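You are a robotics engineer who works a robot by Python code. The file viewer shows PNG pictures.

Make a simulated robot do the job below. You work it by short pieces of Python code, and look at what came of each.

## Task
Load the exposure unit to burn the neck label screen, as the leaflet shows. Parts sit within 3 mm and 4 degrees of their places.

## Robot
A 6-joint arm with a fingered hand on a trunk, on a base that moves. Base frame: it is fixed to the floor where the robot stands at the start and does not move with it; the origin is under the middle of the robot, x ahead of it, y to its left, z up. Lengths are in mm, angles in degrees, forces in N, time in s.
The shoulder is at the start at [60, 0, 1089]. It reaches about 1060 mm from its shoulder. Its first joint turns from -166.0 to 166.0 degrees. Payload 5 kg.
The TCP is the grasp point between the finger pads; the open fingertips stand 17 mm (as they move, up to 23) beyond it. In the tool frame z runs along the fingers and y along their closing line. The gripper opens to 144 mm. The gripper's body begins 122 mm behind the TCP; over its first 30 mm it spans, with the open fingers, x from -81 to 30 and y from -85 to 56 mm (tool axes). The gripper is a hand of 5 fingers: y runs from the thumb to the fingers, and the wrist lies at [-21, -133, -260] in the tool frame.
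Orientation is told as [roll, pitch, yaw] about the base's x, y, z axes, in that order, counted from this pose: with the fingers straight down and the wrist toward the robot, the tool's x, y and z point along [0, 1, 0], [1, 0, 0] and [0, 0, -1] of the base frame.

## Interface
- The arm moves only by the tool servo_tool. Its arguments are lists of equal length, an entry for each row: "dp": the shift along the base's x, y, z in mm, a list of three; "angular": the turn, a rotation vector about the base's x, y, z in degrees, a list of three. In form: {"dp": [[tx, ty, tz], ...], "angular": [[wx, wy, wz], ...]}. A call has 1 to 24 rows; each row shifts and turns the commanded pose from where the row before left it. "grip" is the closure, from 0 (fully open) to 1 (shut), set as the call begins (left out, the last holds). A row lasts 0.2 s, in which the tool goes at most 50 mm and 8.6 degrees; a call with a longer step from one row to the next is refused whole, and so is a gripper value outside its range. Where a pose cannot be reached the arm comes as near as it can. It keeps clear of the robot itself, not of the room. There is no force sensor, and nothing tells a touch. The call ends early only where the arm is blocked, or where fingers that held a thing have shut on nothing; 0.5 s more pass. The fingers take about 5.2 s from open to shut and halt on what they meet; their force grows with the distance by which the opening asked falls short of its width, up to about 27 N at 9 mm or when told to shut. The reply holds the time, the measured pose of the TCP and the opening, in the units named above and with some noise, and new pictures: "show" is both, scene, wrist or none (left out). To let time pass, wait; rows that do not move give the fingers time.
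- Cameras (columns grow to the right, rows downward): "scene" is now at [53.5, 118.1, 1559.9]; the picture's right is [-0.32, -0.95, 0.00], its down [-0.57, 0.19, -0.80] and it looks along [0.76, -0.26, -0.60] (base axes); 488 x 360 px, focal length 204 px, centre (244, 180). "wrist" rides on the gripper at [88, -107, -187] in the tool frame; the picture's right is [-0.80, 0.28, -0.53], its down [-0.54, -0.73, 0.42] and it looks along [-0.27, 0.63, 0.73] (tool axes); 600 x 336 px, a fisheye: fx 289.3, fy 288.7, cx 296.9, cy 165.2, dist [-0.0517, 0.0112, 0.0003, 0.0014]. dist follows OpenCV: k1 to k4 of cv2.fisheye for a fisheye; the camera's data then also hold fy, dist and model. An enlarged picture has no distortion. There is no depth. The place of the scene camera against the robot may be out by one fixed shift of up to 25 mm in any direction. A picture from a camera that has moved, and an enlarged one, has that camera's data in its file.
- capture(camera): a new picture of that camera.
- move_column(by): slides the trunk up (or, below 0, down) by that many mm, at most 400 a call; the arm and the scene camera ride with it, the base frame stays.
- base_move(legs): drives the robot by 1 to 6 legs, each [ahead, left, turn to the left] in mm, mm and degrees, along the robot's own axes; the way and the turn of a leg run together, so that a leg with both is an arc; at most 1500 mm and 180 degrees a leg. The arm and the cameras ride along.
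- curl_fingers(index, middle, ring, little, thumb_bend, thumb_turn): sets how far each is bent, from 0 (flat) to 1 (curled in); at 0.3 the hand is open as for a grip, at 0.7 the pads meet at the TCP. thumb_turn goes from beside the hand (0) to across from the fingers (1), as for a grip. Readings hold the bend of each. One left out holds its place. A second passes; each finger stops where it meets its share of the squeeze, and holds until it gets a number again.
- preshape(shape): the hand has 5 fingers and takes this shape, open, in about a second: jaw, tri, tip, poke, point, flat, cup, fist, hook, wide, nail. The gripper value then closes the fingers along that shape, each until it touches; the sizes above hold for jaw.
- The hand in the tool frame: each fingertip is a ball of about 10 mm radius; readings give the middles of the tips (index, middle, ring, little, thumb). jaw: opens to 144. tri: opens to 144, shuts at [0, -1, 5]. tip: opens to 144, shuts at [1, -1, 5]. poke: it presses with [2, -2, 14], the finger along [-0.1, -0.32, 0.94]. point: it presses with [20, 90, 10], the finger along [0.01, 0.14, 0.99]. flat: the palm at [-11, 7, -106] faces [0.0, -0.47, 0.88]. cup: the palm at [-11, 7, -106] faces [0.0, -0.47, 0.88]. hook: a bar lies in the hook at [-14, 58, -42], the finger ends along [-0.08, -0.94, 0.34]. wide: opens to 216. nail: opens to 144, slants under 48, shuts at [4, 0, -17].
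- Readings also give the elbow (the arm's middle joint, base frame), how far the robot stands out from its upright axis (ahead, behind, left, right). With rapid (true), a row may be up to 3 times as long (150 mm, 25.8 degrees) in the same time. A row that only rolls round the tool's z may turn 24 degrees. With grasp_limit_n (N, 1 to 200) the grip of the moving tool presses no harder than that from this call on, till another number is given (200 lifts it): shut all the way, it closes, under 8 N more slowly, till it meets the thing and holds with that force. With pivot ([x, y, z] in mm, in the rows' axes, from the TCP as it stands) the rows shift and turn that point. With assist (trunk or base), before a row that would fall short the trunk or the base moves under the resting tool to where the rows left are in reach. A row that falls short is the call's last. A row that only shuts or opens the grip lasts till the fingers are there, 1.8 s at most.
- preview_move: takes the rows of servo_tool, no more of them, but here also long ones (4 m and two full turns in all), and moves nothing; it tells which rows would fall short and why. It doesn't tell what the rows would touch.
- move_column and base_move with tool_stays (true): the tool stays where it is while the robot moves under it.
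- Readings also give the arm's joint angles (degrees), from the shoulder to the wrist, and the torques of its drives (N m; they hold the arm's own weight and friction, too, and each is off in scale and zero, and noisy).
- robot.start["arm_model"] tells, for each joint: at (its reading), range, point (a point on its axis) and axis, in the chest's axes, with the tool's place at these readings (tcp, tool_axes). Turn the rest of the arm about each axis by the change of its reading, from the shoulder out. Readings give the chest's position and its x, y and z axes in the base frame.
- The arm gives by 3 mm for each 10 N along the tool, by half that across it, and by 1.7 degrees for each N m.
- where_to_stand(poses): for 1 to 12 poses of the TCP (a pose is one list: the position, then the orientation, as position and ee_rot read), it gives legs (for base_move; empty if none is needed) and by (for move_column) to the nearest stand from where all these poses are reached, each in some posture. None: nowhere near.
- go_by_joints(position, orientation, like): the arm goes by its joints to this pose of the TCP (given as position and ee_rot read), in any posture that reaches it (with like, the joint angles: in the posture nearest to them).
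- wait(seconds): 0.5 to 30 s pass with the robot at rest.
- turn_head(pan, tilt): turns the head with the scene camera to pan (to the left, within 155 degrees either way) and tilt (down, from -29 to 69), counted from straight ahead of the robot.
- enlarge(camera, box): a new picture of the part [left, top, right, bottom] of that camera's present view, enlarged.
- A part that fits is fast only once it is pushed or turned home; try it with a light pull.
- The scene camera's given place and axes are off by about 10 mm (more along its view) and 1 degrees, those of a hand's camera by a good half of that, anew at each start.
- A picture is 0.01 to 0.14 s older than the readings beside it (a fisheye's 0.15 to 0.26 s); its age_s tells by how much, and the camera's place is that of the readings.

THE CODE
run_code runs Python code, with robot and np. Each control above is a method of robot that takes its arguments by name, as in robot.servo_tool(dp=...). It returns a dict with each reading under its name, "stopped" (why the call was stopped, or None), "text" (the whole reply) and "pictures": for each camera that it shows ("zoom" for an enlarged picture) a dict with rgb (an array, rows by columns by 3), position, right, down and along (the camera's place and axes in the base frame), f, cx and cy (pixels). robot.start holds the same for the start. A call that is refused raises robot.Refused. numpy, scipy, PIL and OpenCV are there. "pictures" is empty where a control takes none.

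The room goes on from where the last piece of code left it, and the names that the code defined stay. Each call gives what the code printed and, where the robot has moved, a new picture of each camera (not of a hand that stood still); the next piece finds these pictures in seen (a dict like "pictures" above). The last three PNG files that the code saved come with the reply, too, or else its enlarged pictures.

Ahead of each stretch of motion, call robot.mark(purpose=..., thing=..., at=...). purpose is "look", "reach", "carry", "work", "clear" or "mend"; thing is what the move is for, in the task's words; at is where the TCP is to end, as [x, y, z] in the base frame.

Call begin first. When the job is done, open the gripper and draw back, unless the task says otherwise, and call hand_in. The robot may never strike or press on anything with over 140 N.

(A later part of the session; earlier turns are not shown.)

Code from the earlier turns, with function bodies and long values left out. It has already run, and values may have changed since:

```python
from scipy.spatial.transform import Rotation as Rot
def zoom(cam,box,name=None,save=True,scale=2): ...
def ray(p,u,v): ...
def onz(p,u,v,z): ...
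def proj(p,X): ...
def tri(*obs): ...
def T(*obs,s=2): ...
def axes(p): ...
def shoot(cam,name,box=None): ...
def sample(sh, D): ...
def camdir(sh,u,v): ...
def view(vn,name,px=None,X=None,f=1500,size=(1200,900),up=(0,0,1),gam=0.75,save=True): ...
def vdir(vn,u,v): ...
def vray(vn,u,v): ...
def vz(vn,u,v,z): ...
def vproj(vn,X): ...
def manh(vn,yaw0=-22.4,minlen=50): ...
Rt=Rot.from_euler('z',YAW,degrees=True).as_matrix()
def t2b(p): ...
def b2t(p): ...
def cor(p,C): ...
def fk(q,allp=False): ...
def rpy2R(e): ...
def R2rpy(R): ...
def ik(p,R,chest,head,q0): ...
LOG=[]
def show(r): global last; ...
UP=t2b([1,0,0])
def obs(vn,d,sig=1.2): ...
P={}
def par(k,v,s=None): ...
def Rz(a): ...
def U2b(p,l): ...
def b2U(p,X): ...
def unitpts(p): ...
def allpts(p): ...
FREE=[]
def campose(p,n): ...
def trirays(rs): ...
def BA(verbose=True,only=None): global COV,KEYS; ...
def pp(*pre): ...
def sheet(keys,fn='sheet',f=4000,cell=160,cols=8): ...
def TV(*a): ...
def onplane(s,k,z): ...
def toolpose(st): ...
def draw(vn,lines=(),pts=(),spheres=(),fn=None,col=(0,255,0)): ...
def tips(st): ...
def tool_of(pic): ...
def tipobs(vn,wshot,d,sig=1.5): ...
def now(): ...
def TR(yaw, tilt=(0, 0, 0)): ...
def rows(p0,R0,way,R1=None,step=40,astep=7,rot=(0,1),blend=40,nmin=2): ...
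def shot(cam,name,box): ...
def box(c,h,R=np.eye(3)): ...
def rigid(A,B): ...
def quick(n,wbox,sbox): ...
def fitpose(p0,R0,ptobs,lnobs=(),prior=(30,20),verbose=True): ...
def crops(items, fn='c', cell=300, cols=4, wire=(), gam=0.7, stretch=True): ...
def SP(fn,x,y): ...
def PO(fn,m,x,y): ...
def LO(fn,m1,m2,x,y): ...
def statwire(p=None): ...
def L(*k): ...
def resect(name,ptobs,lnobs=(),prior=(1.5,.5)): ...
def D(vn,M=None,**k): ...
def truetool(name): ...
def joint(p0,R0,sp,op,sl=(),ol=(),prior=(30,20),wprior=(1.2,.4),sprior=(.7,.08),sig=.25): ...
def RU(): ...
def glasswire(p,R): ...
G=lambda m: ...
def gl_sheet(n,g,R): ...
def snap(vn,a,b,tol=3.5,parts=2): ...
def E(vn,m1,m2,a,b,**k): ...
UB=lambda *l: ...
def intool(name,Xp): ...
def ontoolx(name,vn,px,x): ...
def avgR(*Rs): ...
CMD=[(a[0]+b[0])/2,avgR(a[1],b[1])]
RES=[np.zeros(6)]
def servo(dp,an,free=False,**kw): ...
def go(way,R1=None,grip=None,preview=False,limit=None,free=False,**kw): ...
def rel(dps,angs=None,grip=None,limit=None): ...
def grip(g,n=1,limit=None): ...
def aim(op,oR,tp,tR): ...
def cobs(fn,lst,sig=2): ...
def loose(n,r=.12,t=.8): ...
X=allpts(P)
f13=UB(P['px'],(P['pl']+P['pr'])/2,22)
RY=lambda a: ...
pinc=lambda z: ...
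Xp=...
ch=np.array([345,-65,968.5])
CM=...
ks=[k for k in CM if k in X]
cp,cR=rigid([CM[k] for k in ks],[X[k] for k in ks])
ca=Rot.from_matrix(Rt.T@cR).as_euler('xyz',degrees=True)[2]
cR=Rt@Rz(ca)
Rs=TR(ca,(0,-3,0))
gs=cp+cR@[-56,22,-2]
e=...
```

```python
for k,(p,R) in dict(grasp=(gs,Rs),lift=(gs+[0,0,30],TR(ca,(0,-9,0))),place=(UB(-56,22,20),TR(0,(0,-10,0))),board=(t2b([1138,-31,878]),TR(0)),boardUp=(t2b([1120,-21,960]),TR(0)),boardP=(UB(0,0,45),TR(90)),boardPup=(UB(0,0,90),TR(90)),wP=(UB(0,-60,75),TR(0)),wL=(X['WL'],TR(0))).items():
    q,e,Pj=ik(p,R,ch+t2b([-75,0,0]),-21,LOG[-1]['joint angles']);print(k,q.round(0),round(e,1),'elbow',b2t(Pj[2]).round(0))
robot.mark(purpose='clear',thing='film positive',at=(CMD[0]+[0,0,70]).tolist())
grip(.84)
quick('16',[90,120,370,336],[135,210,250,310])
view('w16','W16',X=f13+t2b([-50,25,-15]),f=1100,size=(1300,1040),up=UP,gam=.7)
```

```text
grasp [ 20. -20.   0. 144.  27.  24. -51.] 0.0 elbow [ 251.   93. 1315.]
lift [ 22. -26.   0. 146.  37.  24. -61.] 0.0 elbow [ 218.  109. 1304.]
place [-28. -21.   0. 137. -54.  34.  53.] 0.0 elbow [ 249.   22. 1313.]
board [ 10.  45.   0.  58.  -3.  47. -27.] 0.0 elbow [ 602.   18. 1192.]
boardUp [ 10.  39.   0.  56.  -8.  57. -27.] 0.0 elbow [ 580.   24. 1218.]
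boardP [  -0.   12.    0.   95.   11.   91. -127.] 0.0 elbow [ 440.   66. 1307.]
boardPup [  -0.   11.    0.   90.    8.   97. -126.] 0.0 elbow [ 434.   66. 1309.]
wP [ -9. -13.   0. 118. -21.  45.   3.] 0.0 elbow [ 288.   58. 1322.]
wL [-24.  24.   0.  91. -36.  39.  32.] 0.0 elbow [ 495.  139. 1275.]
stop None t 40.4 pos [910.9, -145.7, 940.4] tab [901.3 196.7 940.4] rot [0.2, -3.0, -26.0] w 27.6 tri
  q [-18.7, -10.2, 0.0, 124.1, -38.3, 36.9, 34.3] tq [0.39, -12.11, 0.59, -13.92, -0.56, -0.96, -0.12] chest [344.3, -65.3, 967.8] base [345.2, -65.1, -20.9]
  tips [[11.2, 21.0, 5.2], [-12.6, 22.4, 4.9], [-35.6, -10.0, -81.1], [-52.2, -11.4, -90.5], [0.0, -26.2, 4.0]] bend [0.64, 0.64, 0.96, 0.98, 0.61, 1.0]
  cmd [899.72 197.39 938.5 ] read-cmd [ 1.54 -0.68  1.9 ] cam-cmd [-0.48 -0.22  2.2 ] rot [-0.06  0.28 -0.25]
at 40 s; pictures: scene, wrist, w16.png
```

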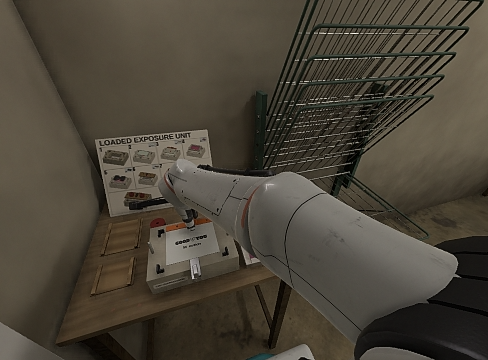

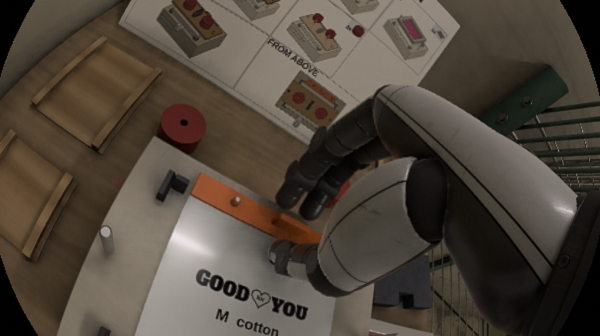

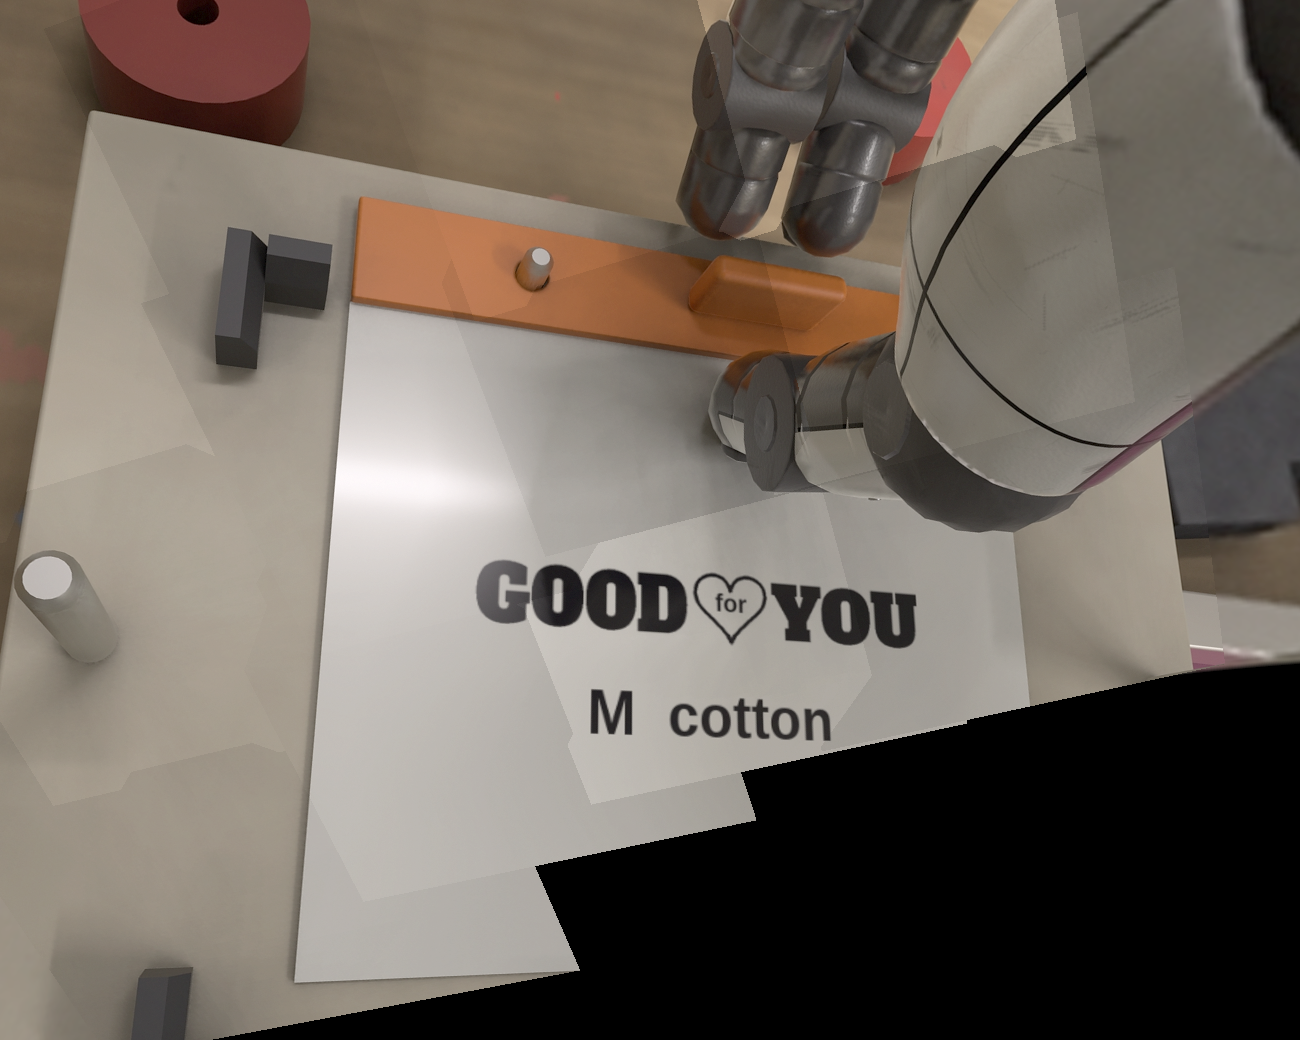

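```python
go([CMD[0]+[0,0,72]],step=24,free=True)
tg=cp+cR@[-56,22,42]
robot.mark(purpose='reach',thing='neck label screen, by its front bar',at=tg.tolist())
b0=np.array(LOG[-1]['robot x, y, heading'])
r=show(robot.base_move(legs=[[-75,0,0]]));b1=np.array(r['robot x, y, heading']);LOG[-1]['cam']=now()
A=Rz(b1[2]-b0[2]);CMD[0]=A@(CMD[0]-[b0[0],b0[1],0])+[b1[0],b1[1],0];CMD[1]=A@CMD[1]
print(b2t(CMD[0]),b2t(LOG[-1]['cam'][0]),R2rpy(CMD[1]))
assert not r['stopped'] and np.linalg.norm(CMD[0]-LOG[-1]['cam'][0])<5
Rs=TR(ca,(0,-1.5,0))
way=[t2b([748,-8,1008]),tg]
go(way,Rs,preview=True)
go(way,Rs,grip=.76,step=34,blend=50,free=True)
quick('17',[60,60,400,336],[130,190,330,310])
view('w17','W17',X=t2b([790,60,870]),f=900,size=(1300,1000),up=UP,gam=.7);draw('w17',pts=[X[k] for k in X if k[0] in 'cudpoW'])
view('s17','S17',X=t2b([820,130,890]),f=2000,size=(1300,900),up=UP,gam=.7);_=draw('s17',pts=[X[k] for k in X if k[0] in 'cudpoW'])
```

```text
stop None t 42.0 pos [910.3, -145.0, 1009.1] tab [ 900.4  197.1 1009.1] rot [0.2, -3.0, -26.0] w 25.5 tri
  q [-18.9, -13.0, 0.0, 116.6, -35.5, 47.9, 24.0] tq [0.16, -14.19, 0.63, -16.95, -1.02, -1.85, -0.01] chest [344.3, -65.2, 967.8] base [345.2, -65.1, -20.9]
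  tips [[12.4, 21.3, 4.6], [-12.6, 22.4, 4.9], [-35.2, -10.0, -78.4], [-51.0, -12.2, -88.5], [0.0, -22.8, 4.1]] bend [0.63, 0.64, 0.95, 0.96, 0.63, 1.0]
  cmd [ 899.72  197.39 1010.5 ] read-cmd [ 0.73 -0.25 -1.4 ] cam-cmd [-0.88 -0.   -0.  ] rot [-0.08  0.23 -0.29]
stop None t 43.1 pos [838.8, -118.1, 1008.6] tab [ 824.1  196.1 1008.6] rot [0.5, -3.3, -26.0] w 25.5 tri
  q [-18.7, -13.2, 0.0, 116.9, -35.2, 47.2, 24.2] tq [0.72, -14.66, 0.62, -17.22, -0.83, -1.89, 0.04] chest [275.0, -39.3, 968.7] base [273.2, -32.3, -21.2]
  tips [[12.4, 21.3, 4.6], [-12.6, 22.4, 4.9], [-35.2, -10.0, -78.4], [-51.0, -12.2, -88.5], [0.0, -22.8, 4.1]] bend [0.63, 0.64, 0.95, 0.96, 0.63, 1.0]
[ 821.38  198.72 1010.32] [ 824.24  195.15 1010.19] [  0.3   -3.15 -26.1 ]
11 rows every row is in reach
stop None t 46.7 pos [684.3, -283.6, 908.9] tab [740.6 -14.4 908.9] rot [0.4, -1.8, -23.3] w 35.8 tri
  q [19.8, -22.2, 0.0, 138.3, 15.2, 33.2, -43.1] tq [0.66, -9.55, 0.48, -15.85, 0.8, -1.5, -0.04] chest [274.1, -38.8, 968.0] base [272.9, -32.2, -21.1]
  tips [[11.9, 27.1, 4.2], [-11.7, 26.7, 4.9], [-35.2, -10.0, -78.4], [-51.0, -12.2, -88.5], [-0.3, -27.7, 4.3]] bend [0.6, 0.6, 0.95, 0.96, 0.6, 1.0]
  cmd [740.21 -11.21 910.48] read-cmd [ 0.39 -3.15 -1.58] cam-cmd [ 1.3  -2.28 -1.29] rot [ 0.31 -0.22  0.  ]
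at 47 s; pictures: scene, wrist, w17.png, s17.png
```

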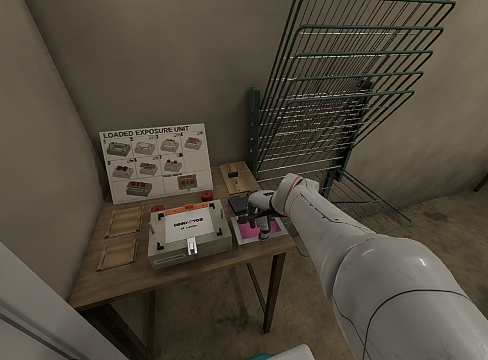

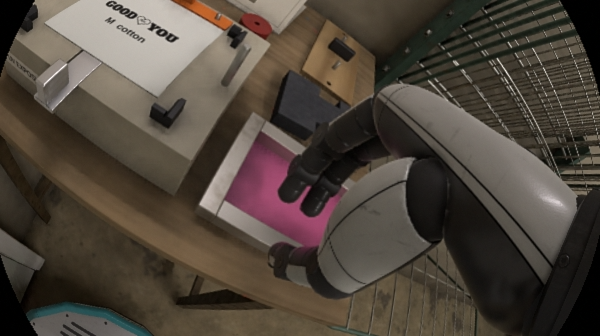

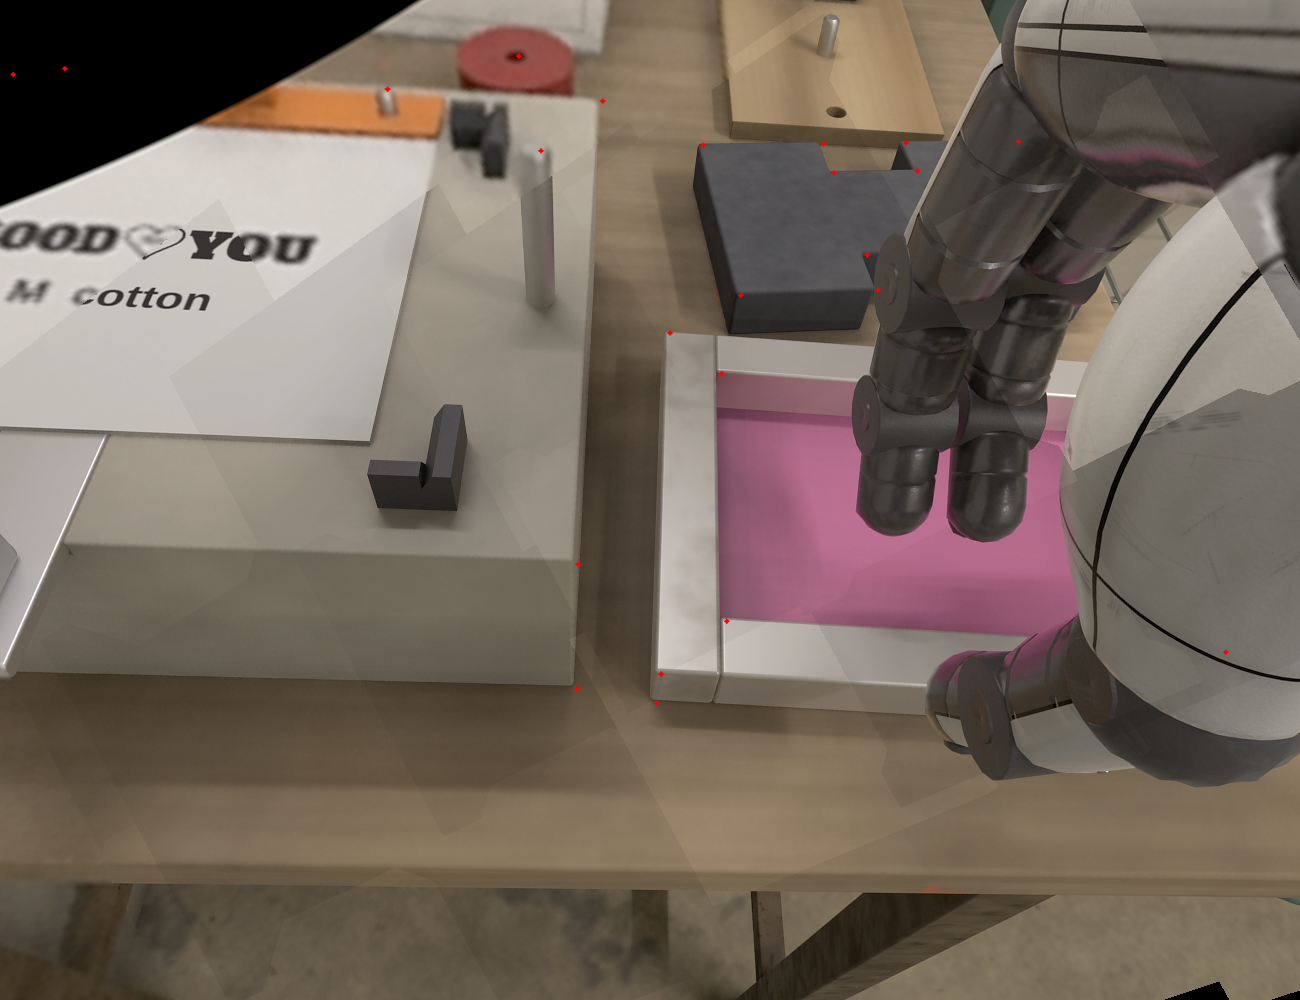

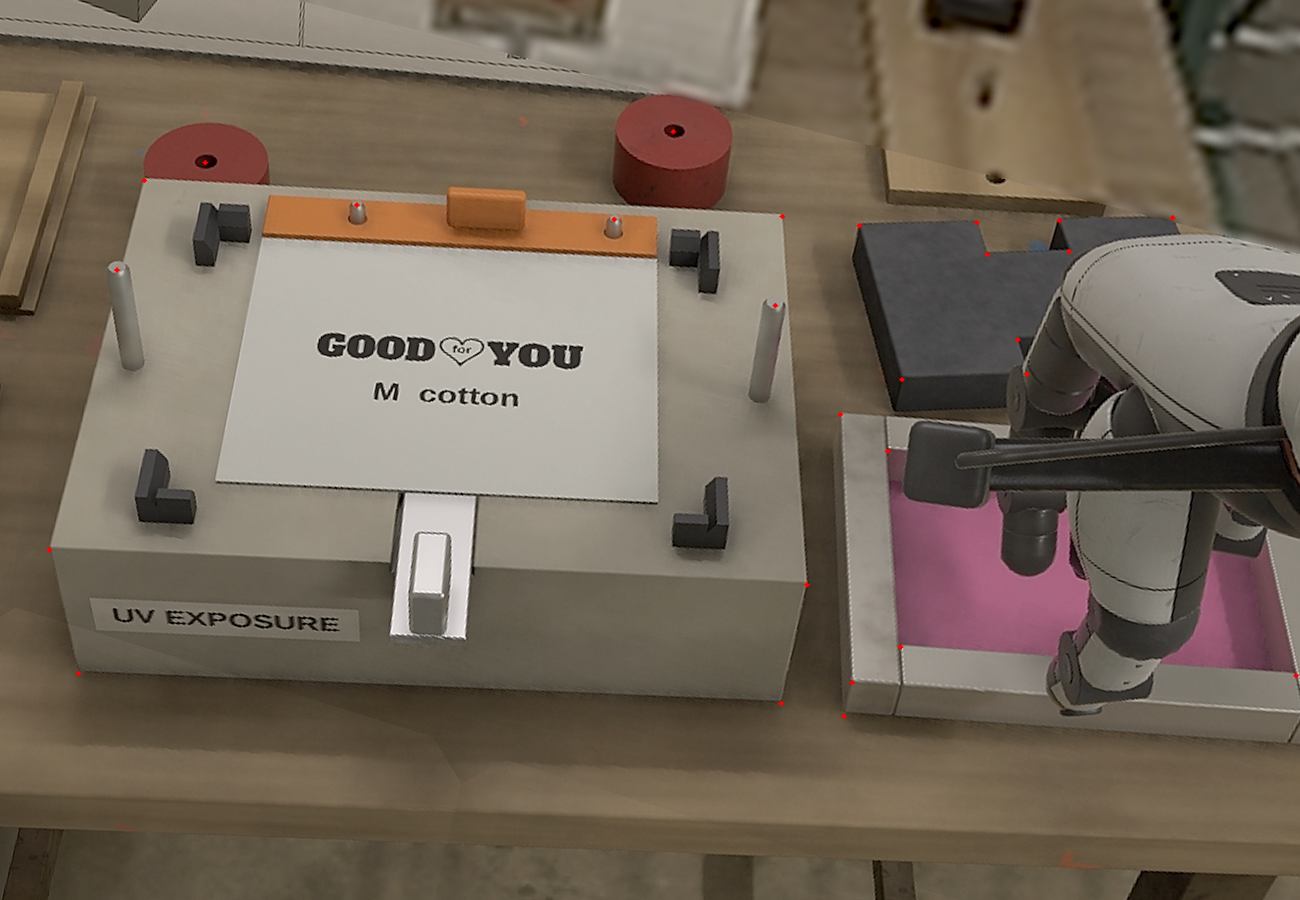

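```python
loose('W17',.15,1.)
obs('w17',dict(uFR=(574,561),uFRb=(573,685),cFL=(657,670),cBL=(666,332),ciFL=(722,618),ciBL=(718,372),oBL=(699,144),oFL=(737,293),omBL=(820,143),onBL=(831,172),omBR=(903,142),onFL=(864,253),bh1=(836,112),bFL=(729,122),bFR=(944,134),bp1=(831,18),cFLb=(650,699)),1.2)
obs('s17',dict(uFL=(50,548),uFR=(807,583),uBL=(144,179),uBR=(782,214),uFLb=(79,672),uFRb=(781,701),dowL=(117,268),dowR=(775,303),WL=(206,161),WR=(674,130),cFL=(852,682),cBL=(840,413),ciFL=(901,646),ciBL=(888,450),oBL=(859,224),oFL=(901,379),oBR=(1173,217),pinL=(357,204),pinR=(614,218)),1.3)
BA(False);BA();pp('');pp('wrist','W17','S17');X=allpts(P)
ks=[k for k in CM if k in X];cp,cR=rigid([CM[k] for k in ks],[X[k] for k in ks]);ca=Rot.from_matrix(Rt.T@cR).as_euler('xyz',degrees=True)[2];cR=Rt@Rz(ca);print(b2t(cp),ca,b2t(X['cFLb']))
for k in ks: print(k,(X[k]-cp)@cR)
p,R=truetool('W17');print('true',b2t(p),R2rpy(R),'cmd',b2t(CMD[0]),R2rpy(CMD[1]))
print('mesh',[(vz('w17',720,407,z)-cp)@cR for z in(849,850,851)])
```

```text
cost 66.4 n 264 worst [(2.5, 'W17', 'bFL'), (2.2, 'W0', 'sFL'), (1.8, 'S2', 'sBL'), (1.7, 'S1', 'cFR'), (1.6, 'W11', 'fn'), (1.6, 'S0', 'gFL')]
ux=822.50±0.64, uy=204.49±0.49, uz=918.29±0.97, ua=0.05±0.10, zt=848.82±1.02, uf=-84.87±0.16, ub=99.91±0.23, uw=124.98±0.05, rl=50.84±0.11, rw=71.03±0.12, sw=13.88±0.11, wl=40.09±0.13, ww=60.30±0.12, rd=5.01±0.29, dw=112.22±0.17, dh=46.86±0.31, px=78.96±0.37, pl=40.26±0.26, pr=-57.77±0.24, ph=11.93±0.63
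wrist.r0=-0.37±0.10, wrist.t0=1.02±0.70, wrist.r1=-0.00±0.09, wrist.t1=0.92±0.66, wrist.r2=0.18±0.10, wrist.t2=1.70±1.01, W17.r0=-0.08±0.11, W17.t0=0.30±0.72, W17.r1=0.09±0.11, W17.t1=0.68±0.68, W17.r2=0.00±0.11, W17.t2=-0.32±0.75, S17.r0=-0.02±0.04, S17.t0=0.04±0.36, S17.r1=0.00±0.04, S17.t1=0.08±0.37, S17.r2=-0.01±0.05, S17.t2=-0.06±0.36
[795.75 -35.15 868.1 ] -1.903227835204731 [734.96  56.79 846.92]
cFL [-64.49  89.86   0.  ]
cFR [-64.7  -89.75   0.07]
cBL [64.83 90.16 -0.04]
ciFL [-47.36  71.82  -0.02]
ciFR [-47.4  -72.08  -0.03]
ciBL [47.11 72.    0.01]
true [740.69 -14.43 909.38] [  0.25  -1.61 -23.44] cmd [740.38 -11.75 910.19] [  0.11  -1.54 -23.32]
mesh [array([ 48.14,  68.64, -19.1 ]), array([ 47.26,  68.78, -18.1 ]), array([ 46.37,  68.93, -17.1 ])]
at 47 s; pictures: none, as the robot has not moved
```

```python
CMD[0],CMD[1]=truetool('W17');RES[:]=RES[:1]*3
tg=cp+cR@[-56,22,0];tg[2]=867.8
robot.mark(purpose='reach',thing='neck label screen, by its front bar',at=tg.tolist())
go([tg],Rs,step=14,free=True)
grip(1.0)
quick('18',[130,20,400,336],[190,190,330,260])
view('w18','W18',X=t2b([790,30,870]),f=900,size=(1300,1000),up=UP,gam=.7);draw('w18',pts=[X[k] for k in X if k[0] in 'cudpoW'])
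view('s18','S18',X=t2b([800,0,870]),f=3000,size=(1100,900),up=UP,gam=.7);_=draw('s18',pts=[X[k] for k in X if k[0] in 'cudpoW'])
```

```text
stop None t 48.2 pos [687.5, -281.4, 869.4] tab [742.8 -11.1 869.4] rot [0.4, -1.7, -23.2] w 35.8 tri
  q [19.3, -18.8, 0.0, 141.8, 23.0, 25.9, -47.4] tq [0.09, -11.24, 0.41, -15.11, 0.72, -1.4, 0.0] chest [274.1, -38.9, 968.0] base [272.9, -32.2, -21.1]
  tips [[11.9, 27.1, 4.2], [-11.7, 26.7, 4.9], [-35.2, -10.0, -78.4], [-51.0, -12.2, -88.5], [-0.3, -27.7, 4.3]] bend [0.6, 0.6, 0.95, 0.96, 0.6, 1.0]
  cmd [740.52 -11.3  867.8 ] read-cmd [2.26 0.15 1.6 ] cam-cmd [ 1.88 -0.48  1.21] rot [ 0.37 -0.12  0.01]
stop None t 50.1 pos [687.1, -281.5, 869.6] tab [742.4 -11.4 869.6] rot [-0.1, -1.6, -23.0] w 12.2 tri
  q [19.2, -18.9, 0.0, 141.8, 22.6, 25.9, -47.5] tq [0.68, -11.16, 0.82, -15.9, 0.81, -1.27, -0.05] chest [274.1, -38.9, 968.0] base [272.9, -32.2, -21.1]
  tips [[11.8, 13.8, 6.3], [-11.8, 13.5, 4.9], [-35.6, -10.2, -86.0], [-51.4, -9.4, -94.5], [0.1, -18.8, 3.6]] bend [0.68, 0.68, 0.99, 1.0, 0.65, 1.0]
  cmd [741.03 -11.34 868.15] read-cmd [ 1.41 -0.04  1.45] cam-cmd [ 1.27 -0.48  0.27] rot [-0.19  0.04  0.32]
at 50 s; pictures: scene, wrist, w18.png, s18.png
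```

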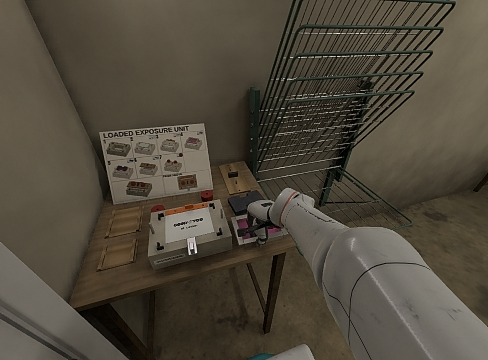

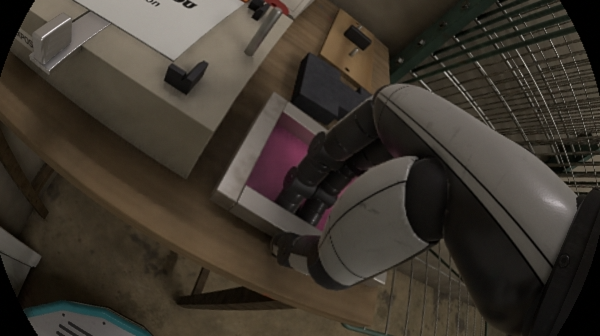

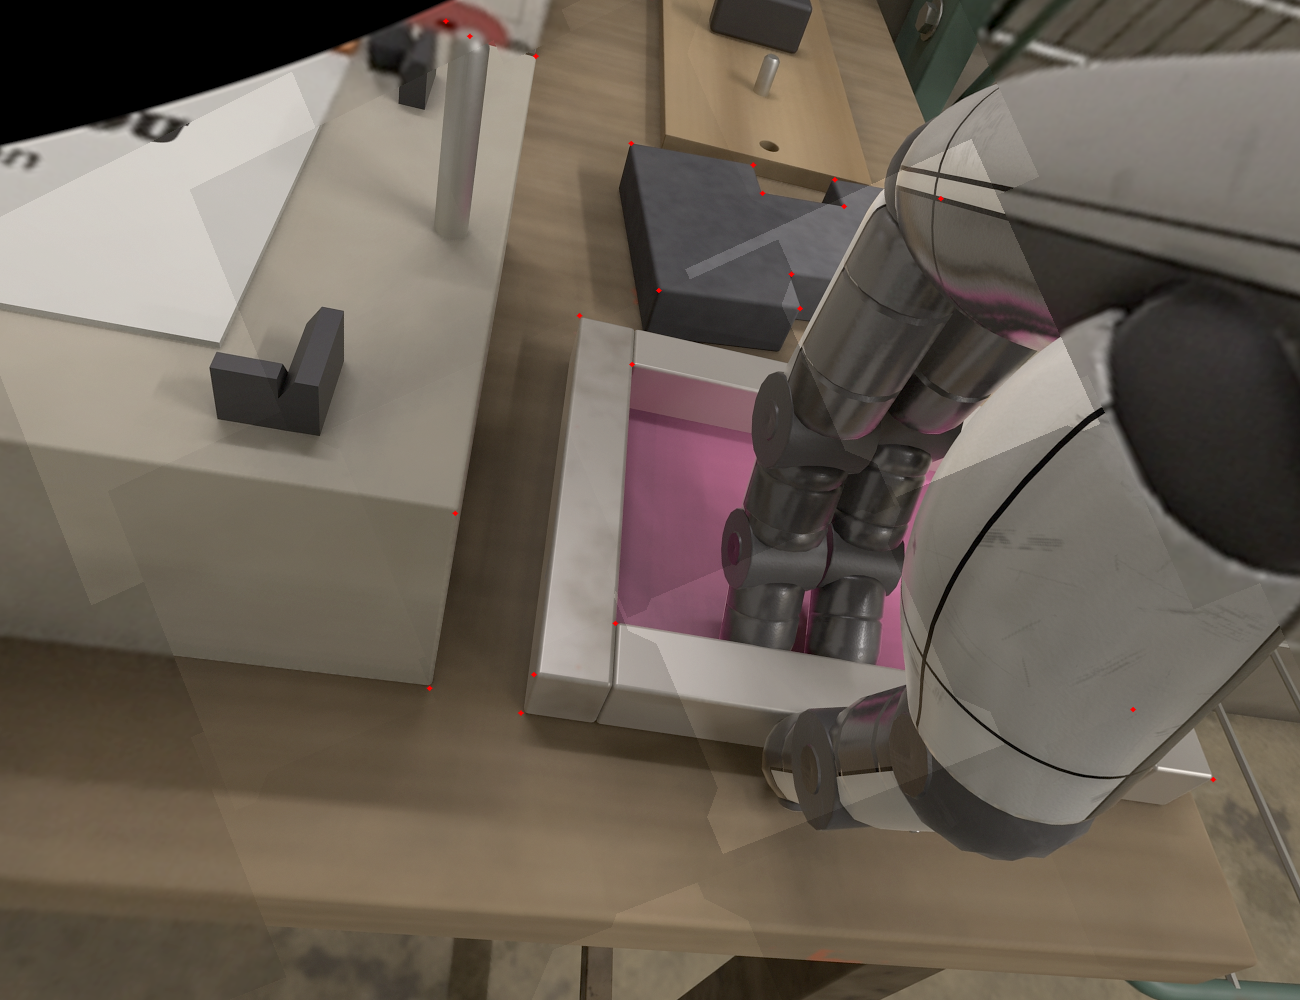

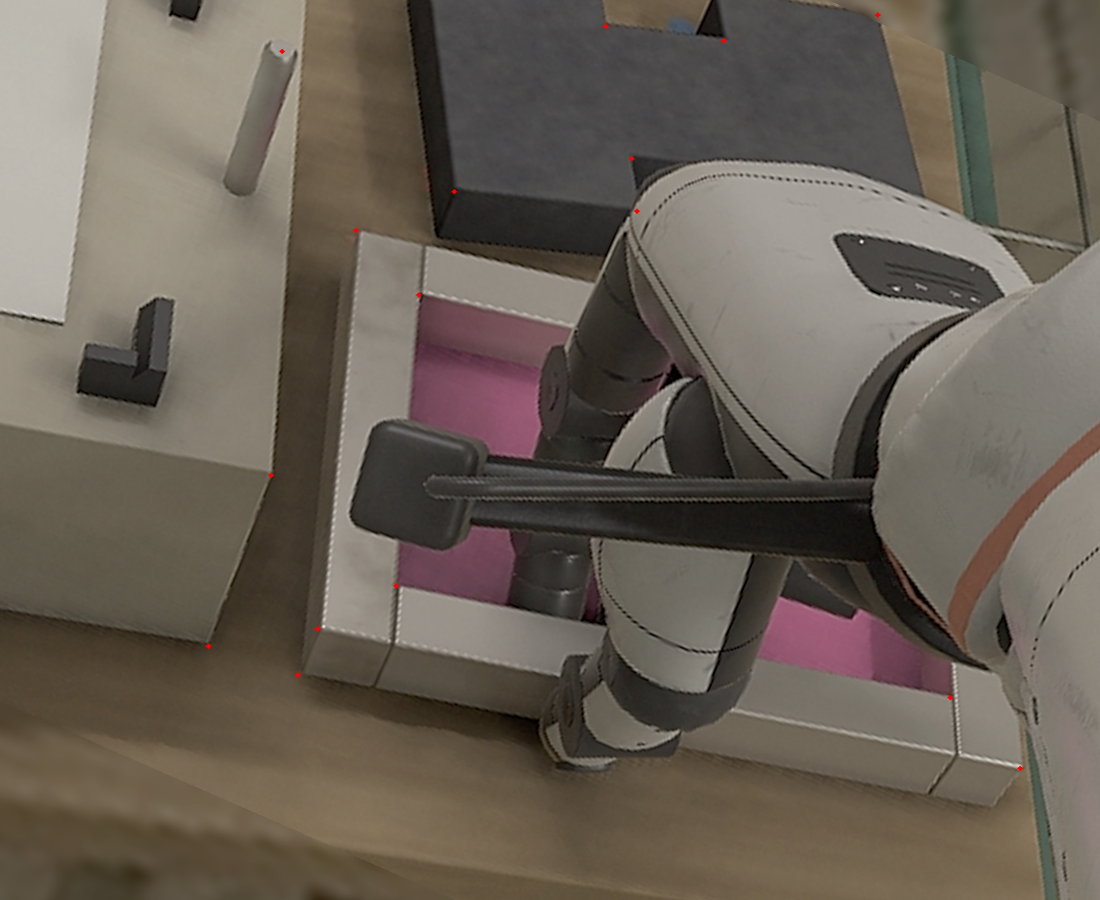

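```python
robot.mark(purpose='carry',thing='neck label screen into the corner guides',at=UB(-56,22,21).tolist())
go([CMD[0]+[0,0,28]],TR(ca,(0,-4.5,0)),step=9)
quick('19',[130,20,400,336],[190,190,330,260])
c19=cp+[0,0,28]
view('w19','W19',X=t2b([790,20,890]),f=900,size=(1300,1000),up=UP,gam=.7);draw('w19',pts=[X[k] for k in X if k[0] in 'udW']+[c19+cR@CM[k] for k in CM])
view('s19','S19',X=t2b([800,0,885]),f=3000,size=(1200,900),up=UP,gam=.7);_=draw('s19',pts=[X[k] for k in X if k[0] in 'udW']+[c19+cR@CM[k] for k in CM])
```

```text
STOPPED t: 52.0
position: [688.0, -279.9, 895.1]
ee_rot: [0.1, -4.5, -23.0]
width: 0.2
shape: tri
bend: [0.7, 0.71, 0.95, 0.96, 0.7, 1.0]
fingertips: [[11.7, 8.4, 5.8], [-12.3, 6.9, 5.3], [-36.3, -10.7, -78.1], [-51.8, -12.2, -87.9], [0.1, -11.4, 4.0]]
joint angles: [19.9, -22.9, 0.0, 141.8, 23.0, 27.9, -48.5]
joint torques: [0.29, -9.4, 0.39, -16.34, 0.66, -1.38, 0.05]
elbow: [252.3, 7.6, 1309.0]
joints allow a turn about the tool's z of: [0.0, 0.0]
trunk travel left (down, up): [-378.0, 212.0]
robot x, y, heading: [272.9, -32.2, -21.1]
stands out: [535.0, 319.0, 319.0, 319.0]
chest position: [274.1, -38.8, 968.0]
chest axes: [[0.9333, -0.3591, -0.0001], [0.3591, 0.9333, -0.0003], [0.0002, 0.0002, 1.0]]
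head pan, tilt: [-18.7, 36.7]
stopped in row 6: the held thing left the tool; the commanded pose is now the measured one
stop stopped in row 6: the held thing left the tool; the commanded pose is now the measured one t 52.0 pos [688.0, -279.9, 895.1] tab [742.7  -9.6 895.1] rot [0.1, -4.5, -23.0] w 0.2 tri
  q [19.9, -22.9, 0.0, 141.8, 23.0, 27.9, -48.5] tq [0.29, -9.4, 0.39, -16.34, 0.66, -1.38, 0.05] chest [274.1, -38.8, 968.0] base [272.9, -32.2, -21.1]
  tips [[11.7, 8.4, 5.8], [-12.3, 6.9, 5.3], [-36.3, -10.7, -78.1], [-51.8, -12.2, -87.9], [0.1, -11.4, 4.0]] bend [0.7, 0.71, 0.95, 0.96, 0.7, 1.0]
  cmd [741.03 -11.34 896.15] read-cmd [ 1.66  1.77 -1.05] cam-cmd [1.22 0.06 0.37] rot [-0.01  0.07  0.25]
at 52 s; pictures: scene, wrist, w19.png, s19.png
```

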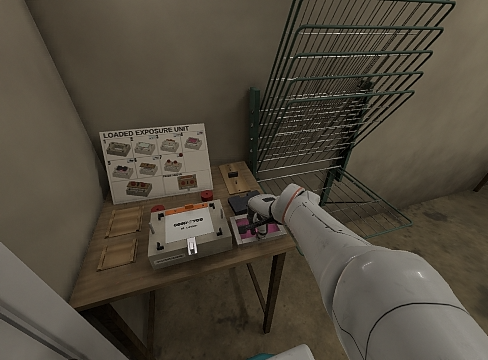

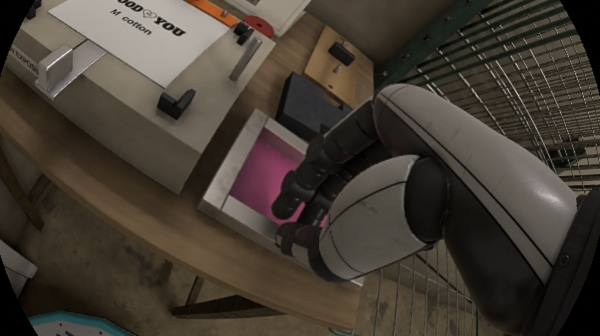

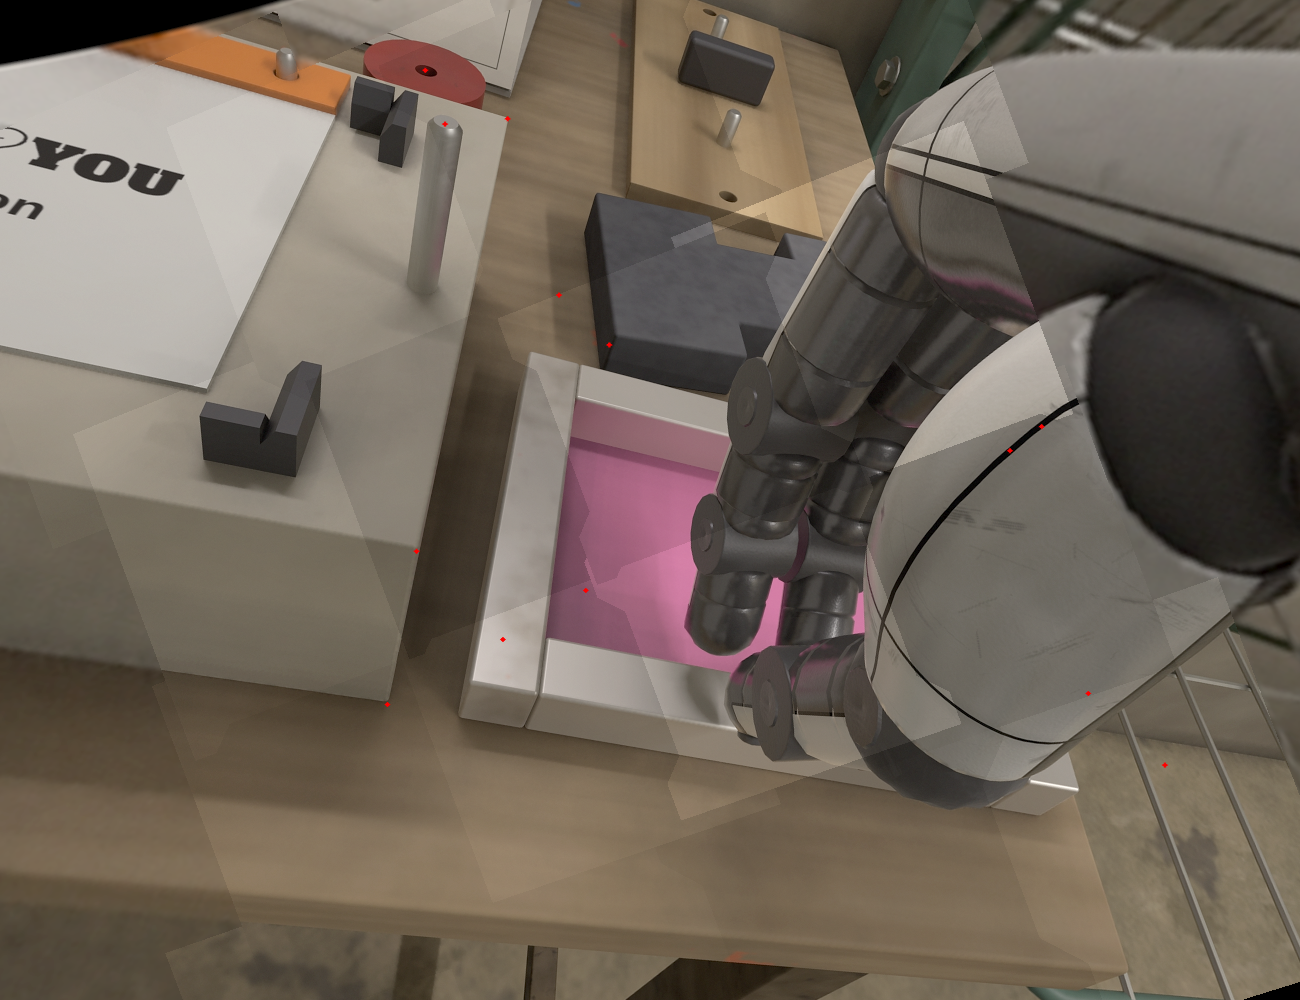

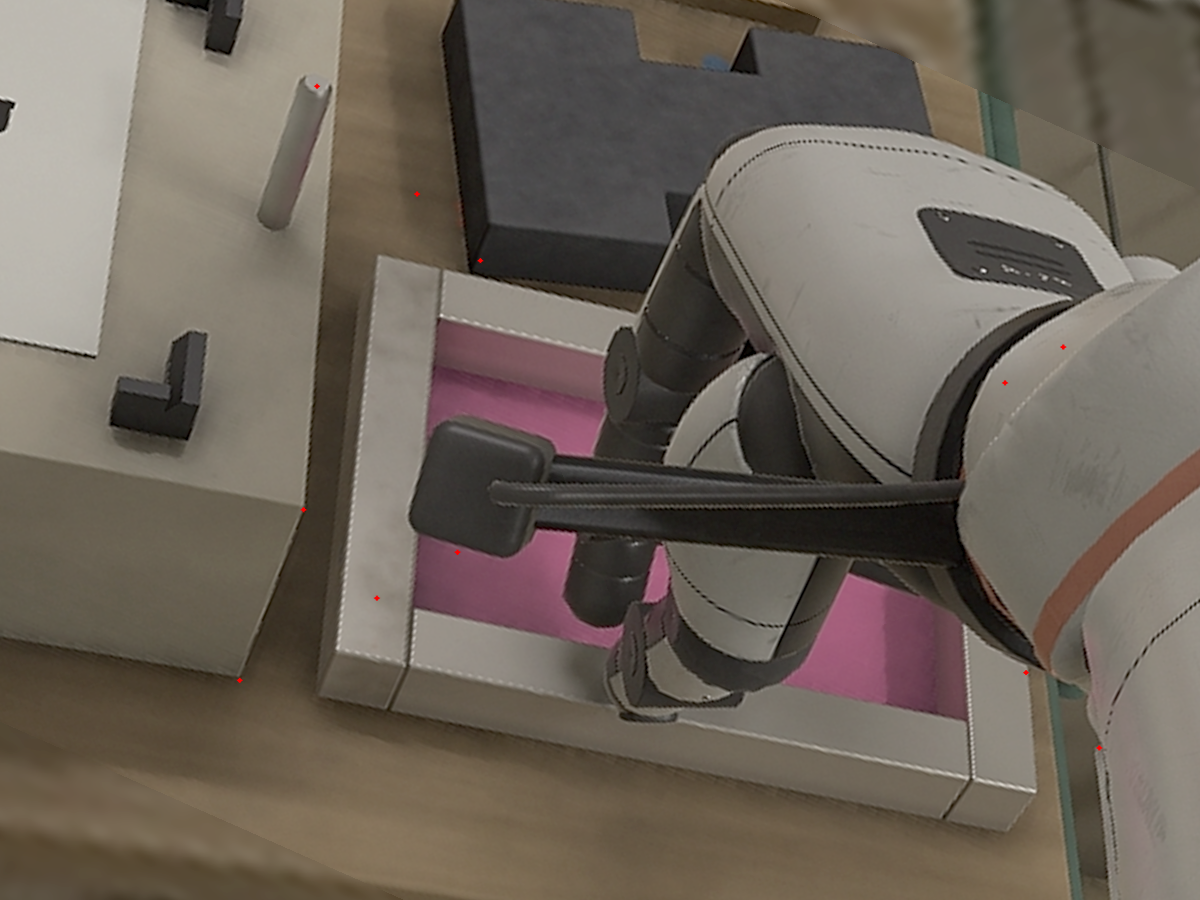

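```python
CM.update(cFL=(-64.6,89.8,0),cFR=(-64.6,-89.8,0),cBL=(64.8,90,0),cBR=(64.8,-90,0),ciFL=(-47.3,72,0),ciFR=(-47.3,-72,0))
cp,cR=joint(cp,cR,D('w19',uFR=(417,548),uBR=(507,118),uFRb=(387,701),dowR=(445,123),WR=(426,71),bh1=(728,196),oBL=(596,193))+D('s19',uFR=(304,507),uFRb=(241,676),dowR=(316,84)),
 D('w19',CM,cFL=(470,682),cBL=(531,352),ciFL=(547,638),ciBL=(577,397),cFR=(1078,790))+D('s19',CM,cFL=(337,651),cBL=(378,255),ciFL=(414,607),ciBL=(440,318),cFR=(1036,793),ciFR=(967,720)),wprior=(.8,.15),prior=(10,2))
ca=Rot.from_matrix(Rt.T@cR).as_euler('xyz',degrees=True)[2];cR=Rt@Rz(ca)
CMD[0],CMD[1]=truetool('W19');print(b2t(CMD[0]),R2rpy(CMD[1]))
Rs=TR(ca,(5,1,0))
for k,(p,R) in dict(grasp=(cp+[0,0,0],Rs),place=(UB(0,6,20),TR(0,(5,1,0)))).items():
    q,e,Pj=ik(p,R,np.array([274,-39,968.]),-21,LOG[-1]['joint angles']);print(k,q.round(0),round(e,1))
print('foam front in screen frame',(X['oFL']-cp)@cR,(X['omFL']-cp)@cR)
```

```text
S19 shift [-0.71  0.04  0.39  0.04  0.03 -0.04]
W19 shift [-1.1  -0.31  0.29  0.02 -0.02  0.03]
pose [798.61 -31.76 867.37] in unit [ -24.08 -236.23  -50.93] rpy [-0.   -0.22 -1.9 ] sd [0.37 0.16 0.41 0.18 0.17 0.09]
 res [0.2 0.1 0.1 0.1 0.4 0.1 0.1 0.1 0.3 0.3 0.2 0.2 0.3 0.6 0.1 0.2 0.4 0.1
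 0.2 0.2 0.3] []
[741.25 -11.49 896.82] [  0.19  -4.38 -23.1 ]
grasp [ 22.  -6.   0. 130.  27.  32. -54.] 0.0
place [-15.  -8.   0. 122. -20.  36.  15.] 0.0
foam front in screen frame [82.9  61.21  2.02] [91.22  9.58  2.11]
at 52 s; pictures: none, as the robot has not moved
```

```python
Rs=TR(ca,(5,0,0));tg=cp+cR@[-1.8,6,0];tg[2]=867
robot.mark(purpose='mend',thing='neck label screen, gripped anew across its width',at=tg.tolist())
go([tg+[0,0,38]],Rs,grip=0.0,step=14,free=True)
r=show(robot.curl_fingers(index=.3,middle=.95,ring=.3,little=.95,thumb_bend=.3))
quick('20',[130,20,400,336],[190,190,330,260])
view('w20','W20',X=t2b([790,0,890]),f=900,size=(1300,1000),up=UP,gam=.7);draw('w20',spheres=[(t,10) for t in tips(LOG[-1])])
view('s20','S20',X=t2b([800,-20,885]),f=3000,size=(1200,900),up=UP,gam=.7);_=draw('s20',spheres=[(t,10) for t in tips(LOG[-1])])
```

```text
stop None t 54.1 pos [734.1, -315.5, 905.5] tab [798.6 -25.9 905.5] rot [4.8, 0.3, -22.9] w 143.0 tri
  q [21.3, -9.4, 0.0, 127.8, 21.2, 36.0, -49.0] tq [0.03, -15.25, 0.27, -15.54, 1.02, -1.08, -0.04] chest [274.3, -39.0, 968.0] base [272.9, -32.2, -21.1]
  tips [[12.2, 78.0, 6.4], [-13.0, 82.2, 5.2], [-36.3, -10.7, -78.1], [-51.8, -10.8, -87.0], [-0.1, -83.5, 3.1]] bend [0.31, 0.3, 0.95, 0.96, 0.32, 0.97]
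  cmd [797.01 -25.7  905.  ] read-cmd [ 1.6  -0.19  0.5 ] cam-cmd [ 0.82  0.13 -0.26] rot [-0.2   0.19  0.33]
stop None t 55.4 pos [734.1, -315.4, 905.5] tab [798.6 -25.8 905.5] rot [4.8, 0.4, -23.1] w 149.1 fingers
  q [21.3, -9.4, 0.0, 127.8, 21.2, 36.0, -49.1] tq [0.28, -15.07, 0.51, -15.73, 0.94, -1.05, 0.0] chest [274.3, -39.0, 968.0] base [272.9, -32.2, -21.1]
  tips [[9.2, 81.7, 4.9], [-14.6, 32.2, 1.5], [-37.4, -3.8, -51.3], [-47.9, -18.6, -83.9], [-0.1, -83.5, 3.1]] bend [0.3, 0.59, 0.84, 0.95, 0.32, 0.97]
at 55 s; pictures: scene, wrist, w20.png, s20.png
```

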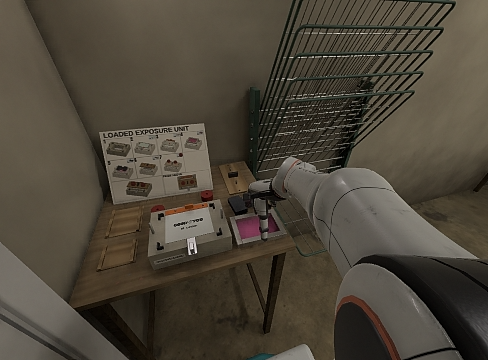

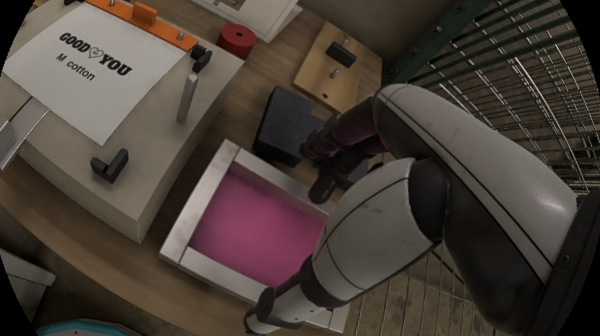

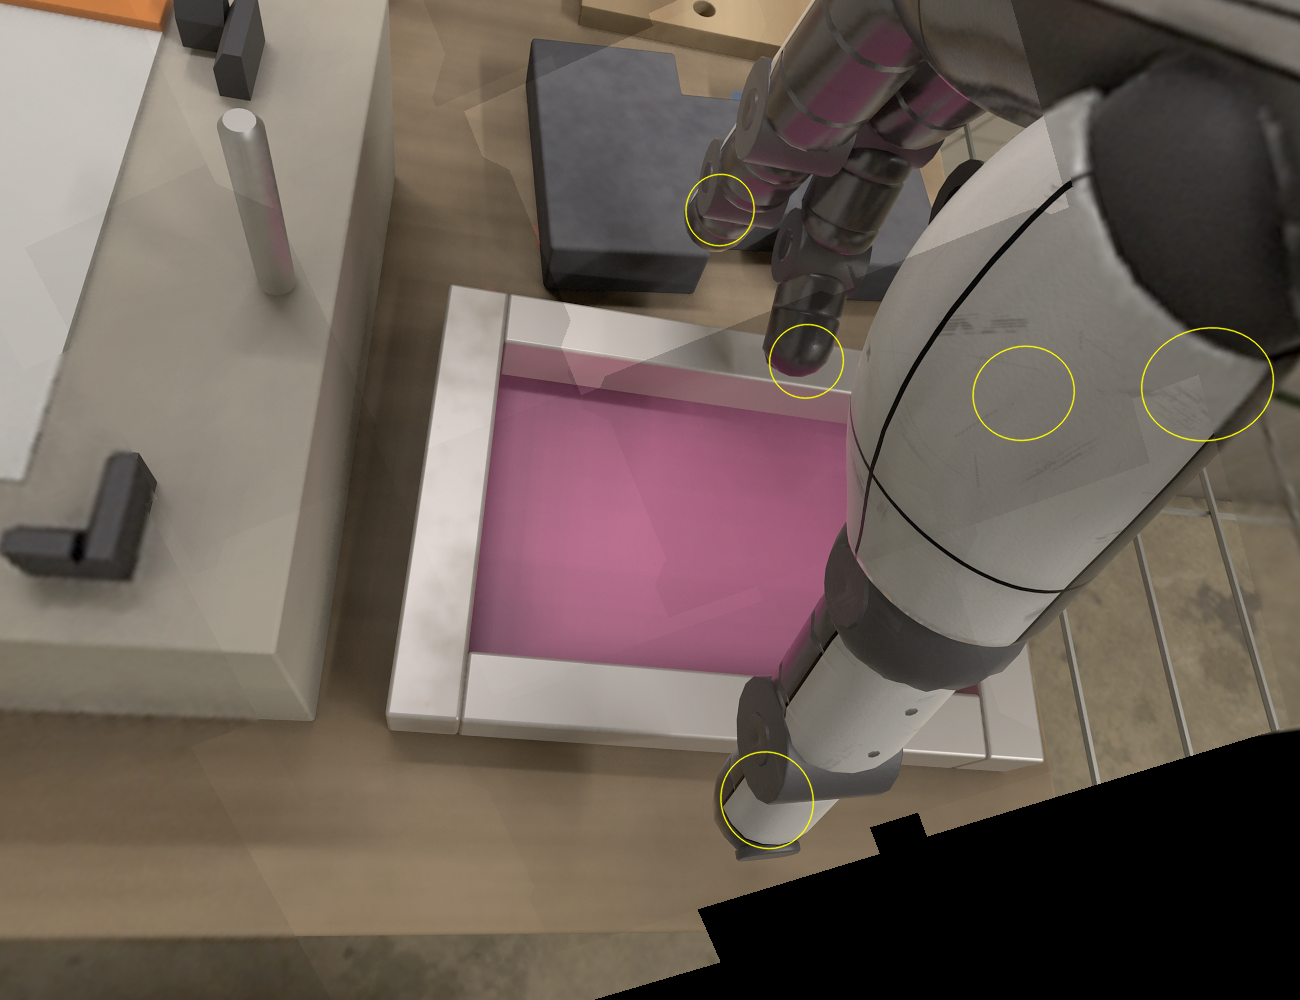

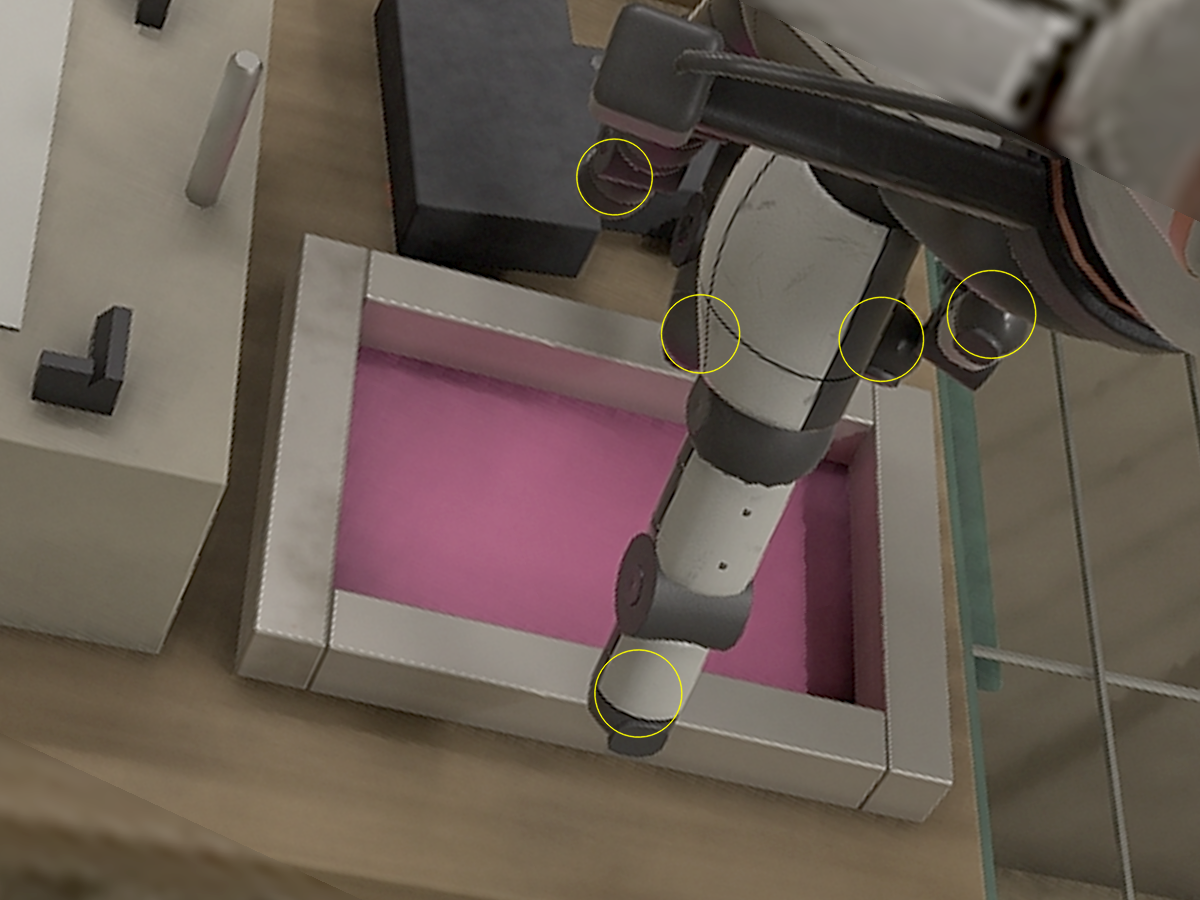

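```python
r=show(robot.wait(seconds=2.5))
def tiprel(p,R,fp,fR): return ((np.array(LOG[-1]['fingertips'])@R.T+p-fp)@fR).round(1)
resect('W20',D('w20',uFR=(275,653),uFRb=(314,720),dowR=(239,121),oBL=(532,39),bh1=(705,9))+[('w20',cp+cR@CM[k],q) for k,q in dict(cFL=(387,713),cBL=(451,284),ciFL=(469,653),cFR=(1044,760)).items()],prior=(.8,.15))
p,R=truetool('W20');print(b2t(p),R2rpy(R));print(tiprel(p,R,cp,cR))
```

```text
stop None t 57.9 pos [734.1, -315.4, 905.5] tab [798.6 -25.8 905.5] rot [4.8, 0.4, -23.1] w 149.9 fingers
  q [21.3, -9.4, 0.0, 127.8, 21.2, 36.0, -49.0] tq [0.2, -14.87, 0.54, -15.29, 0.98, -1.01, 0.02] chest [274.3, -39.0, 968.0] base [272.9, -32.2, -21.1]
  tips [[9.2, 81.7, 4.9], [-12.9, -22.4, -57.0], [-38.2, 46.9, -11.8], [-47.9, -18.6, -83.9], [-0.1, -83.5, 3.1]] bend [0.3, 0.91, 0.53, 0.95, 0.3, 0.97]
W20 shift [-0.15 -0.35 -0.05 -0.01 -0.07 -0.04] res [0.4 0.2 0.1 0.2 0.3 0.2 0.3 0.7 0.3] []
[797.73 -25.93 904.79] [  4.77   0.28 -22.98]
[[ 80.6  15.8  32.9]
 [-23.1 -11.9  93.3]
 [ 46.1 -33.   45.8]
 [-19.  -49.  117.1]
 [-84.6   5.6  34.7]]
at 58 s; pictures: scene, wrist
```

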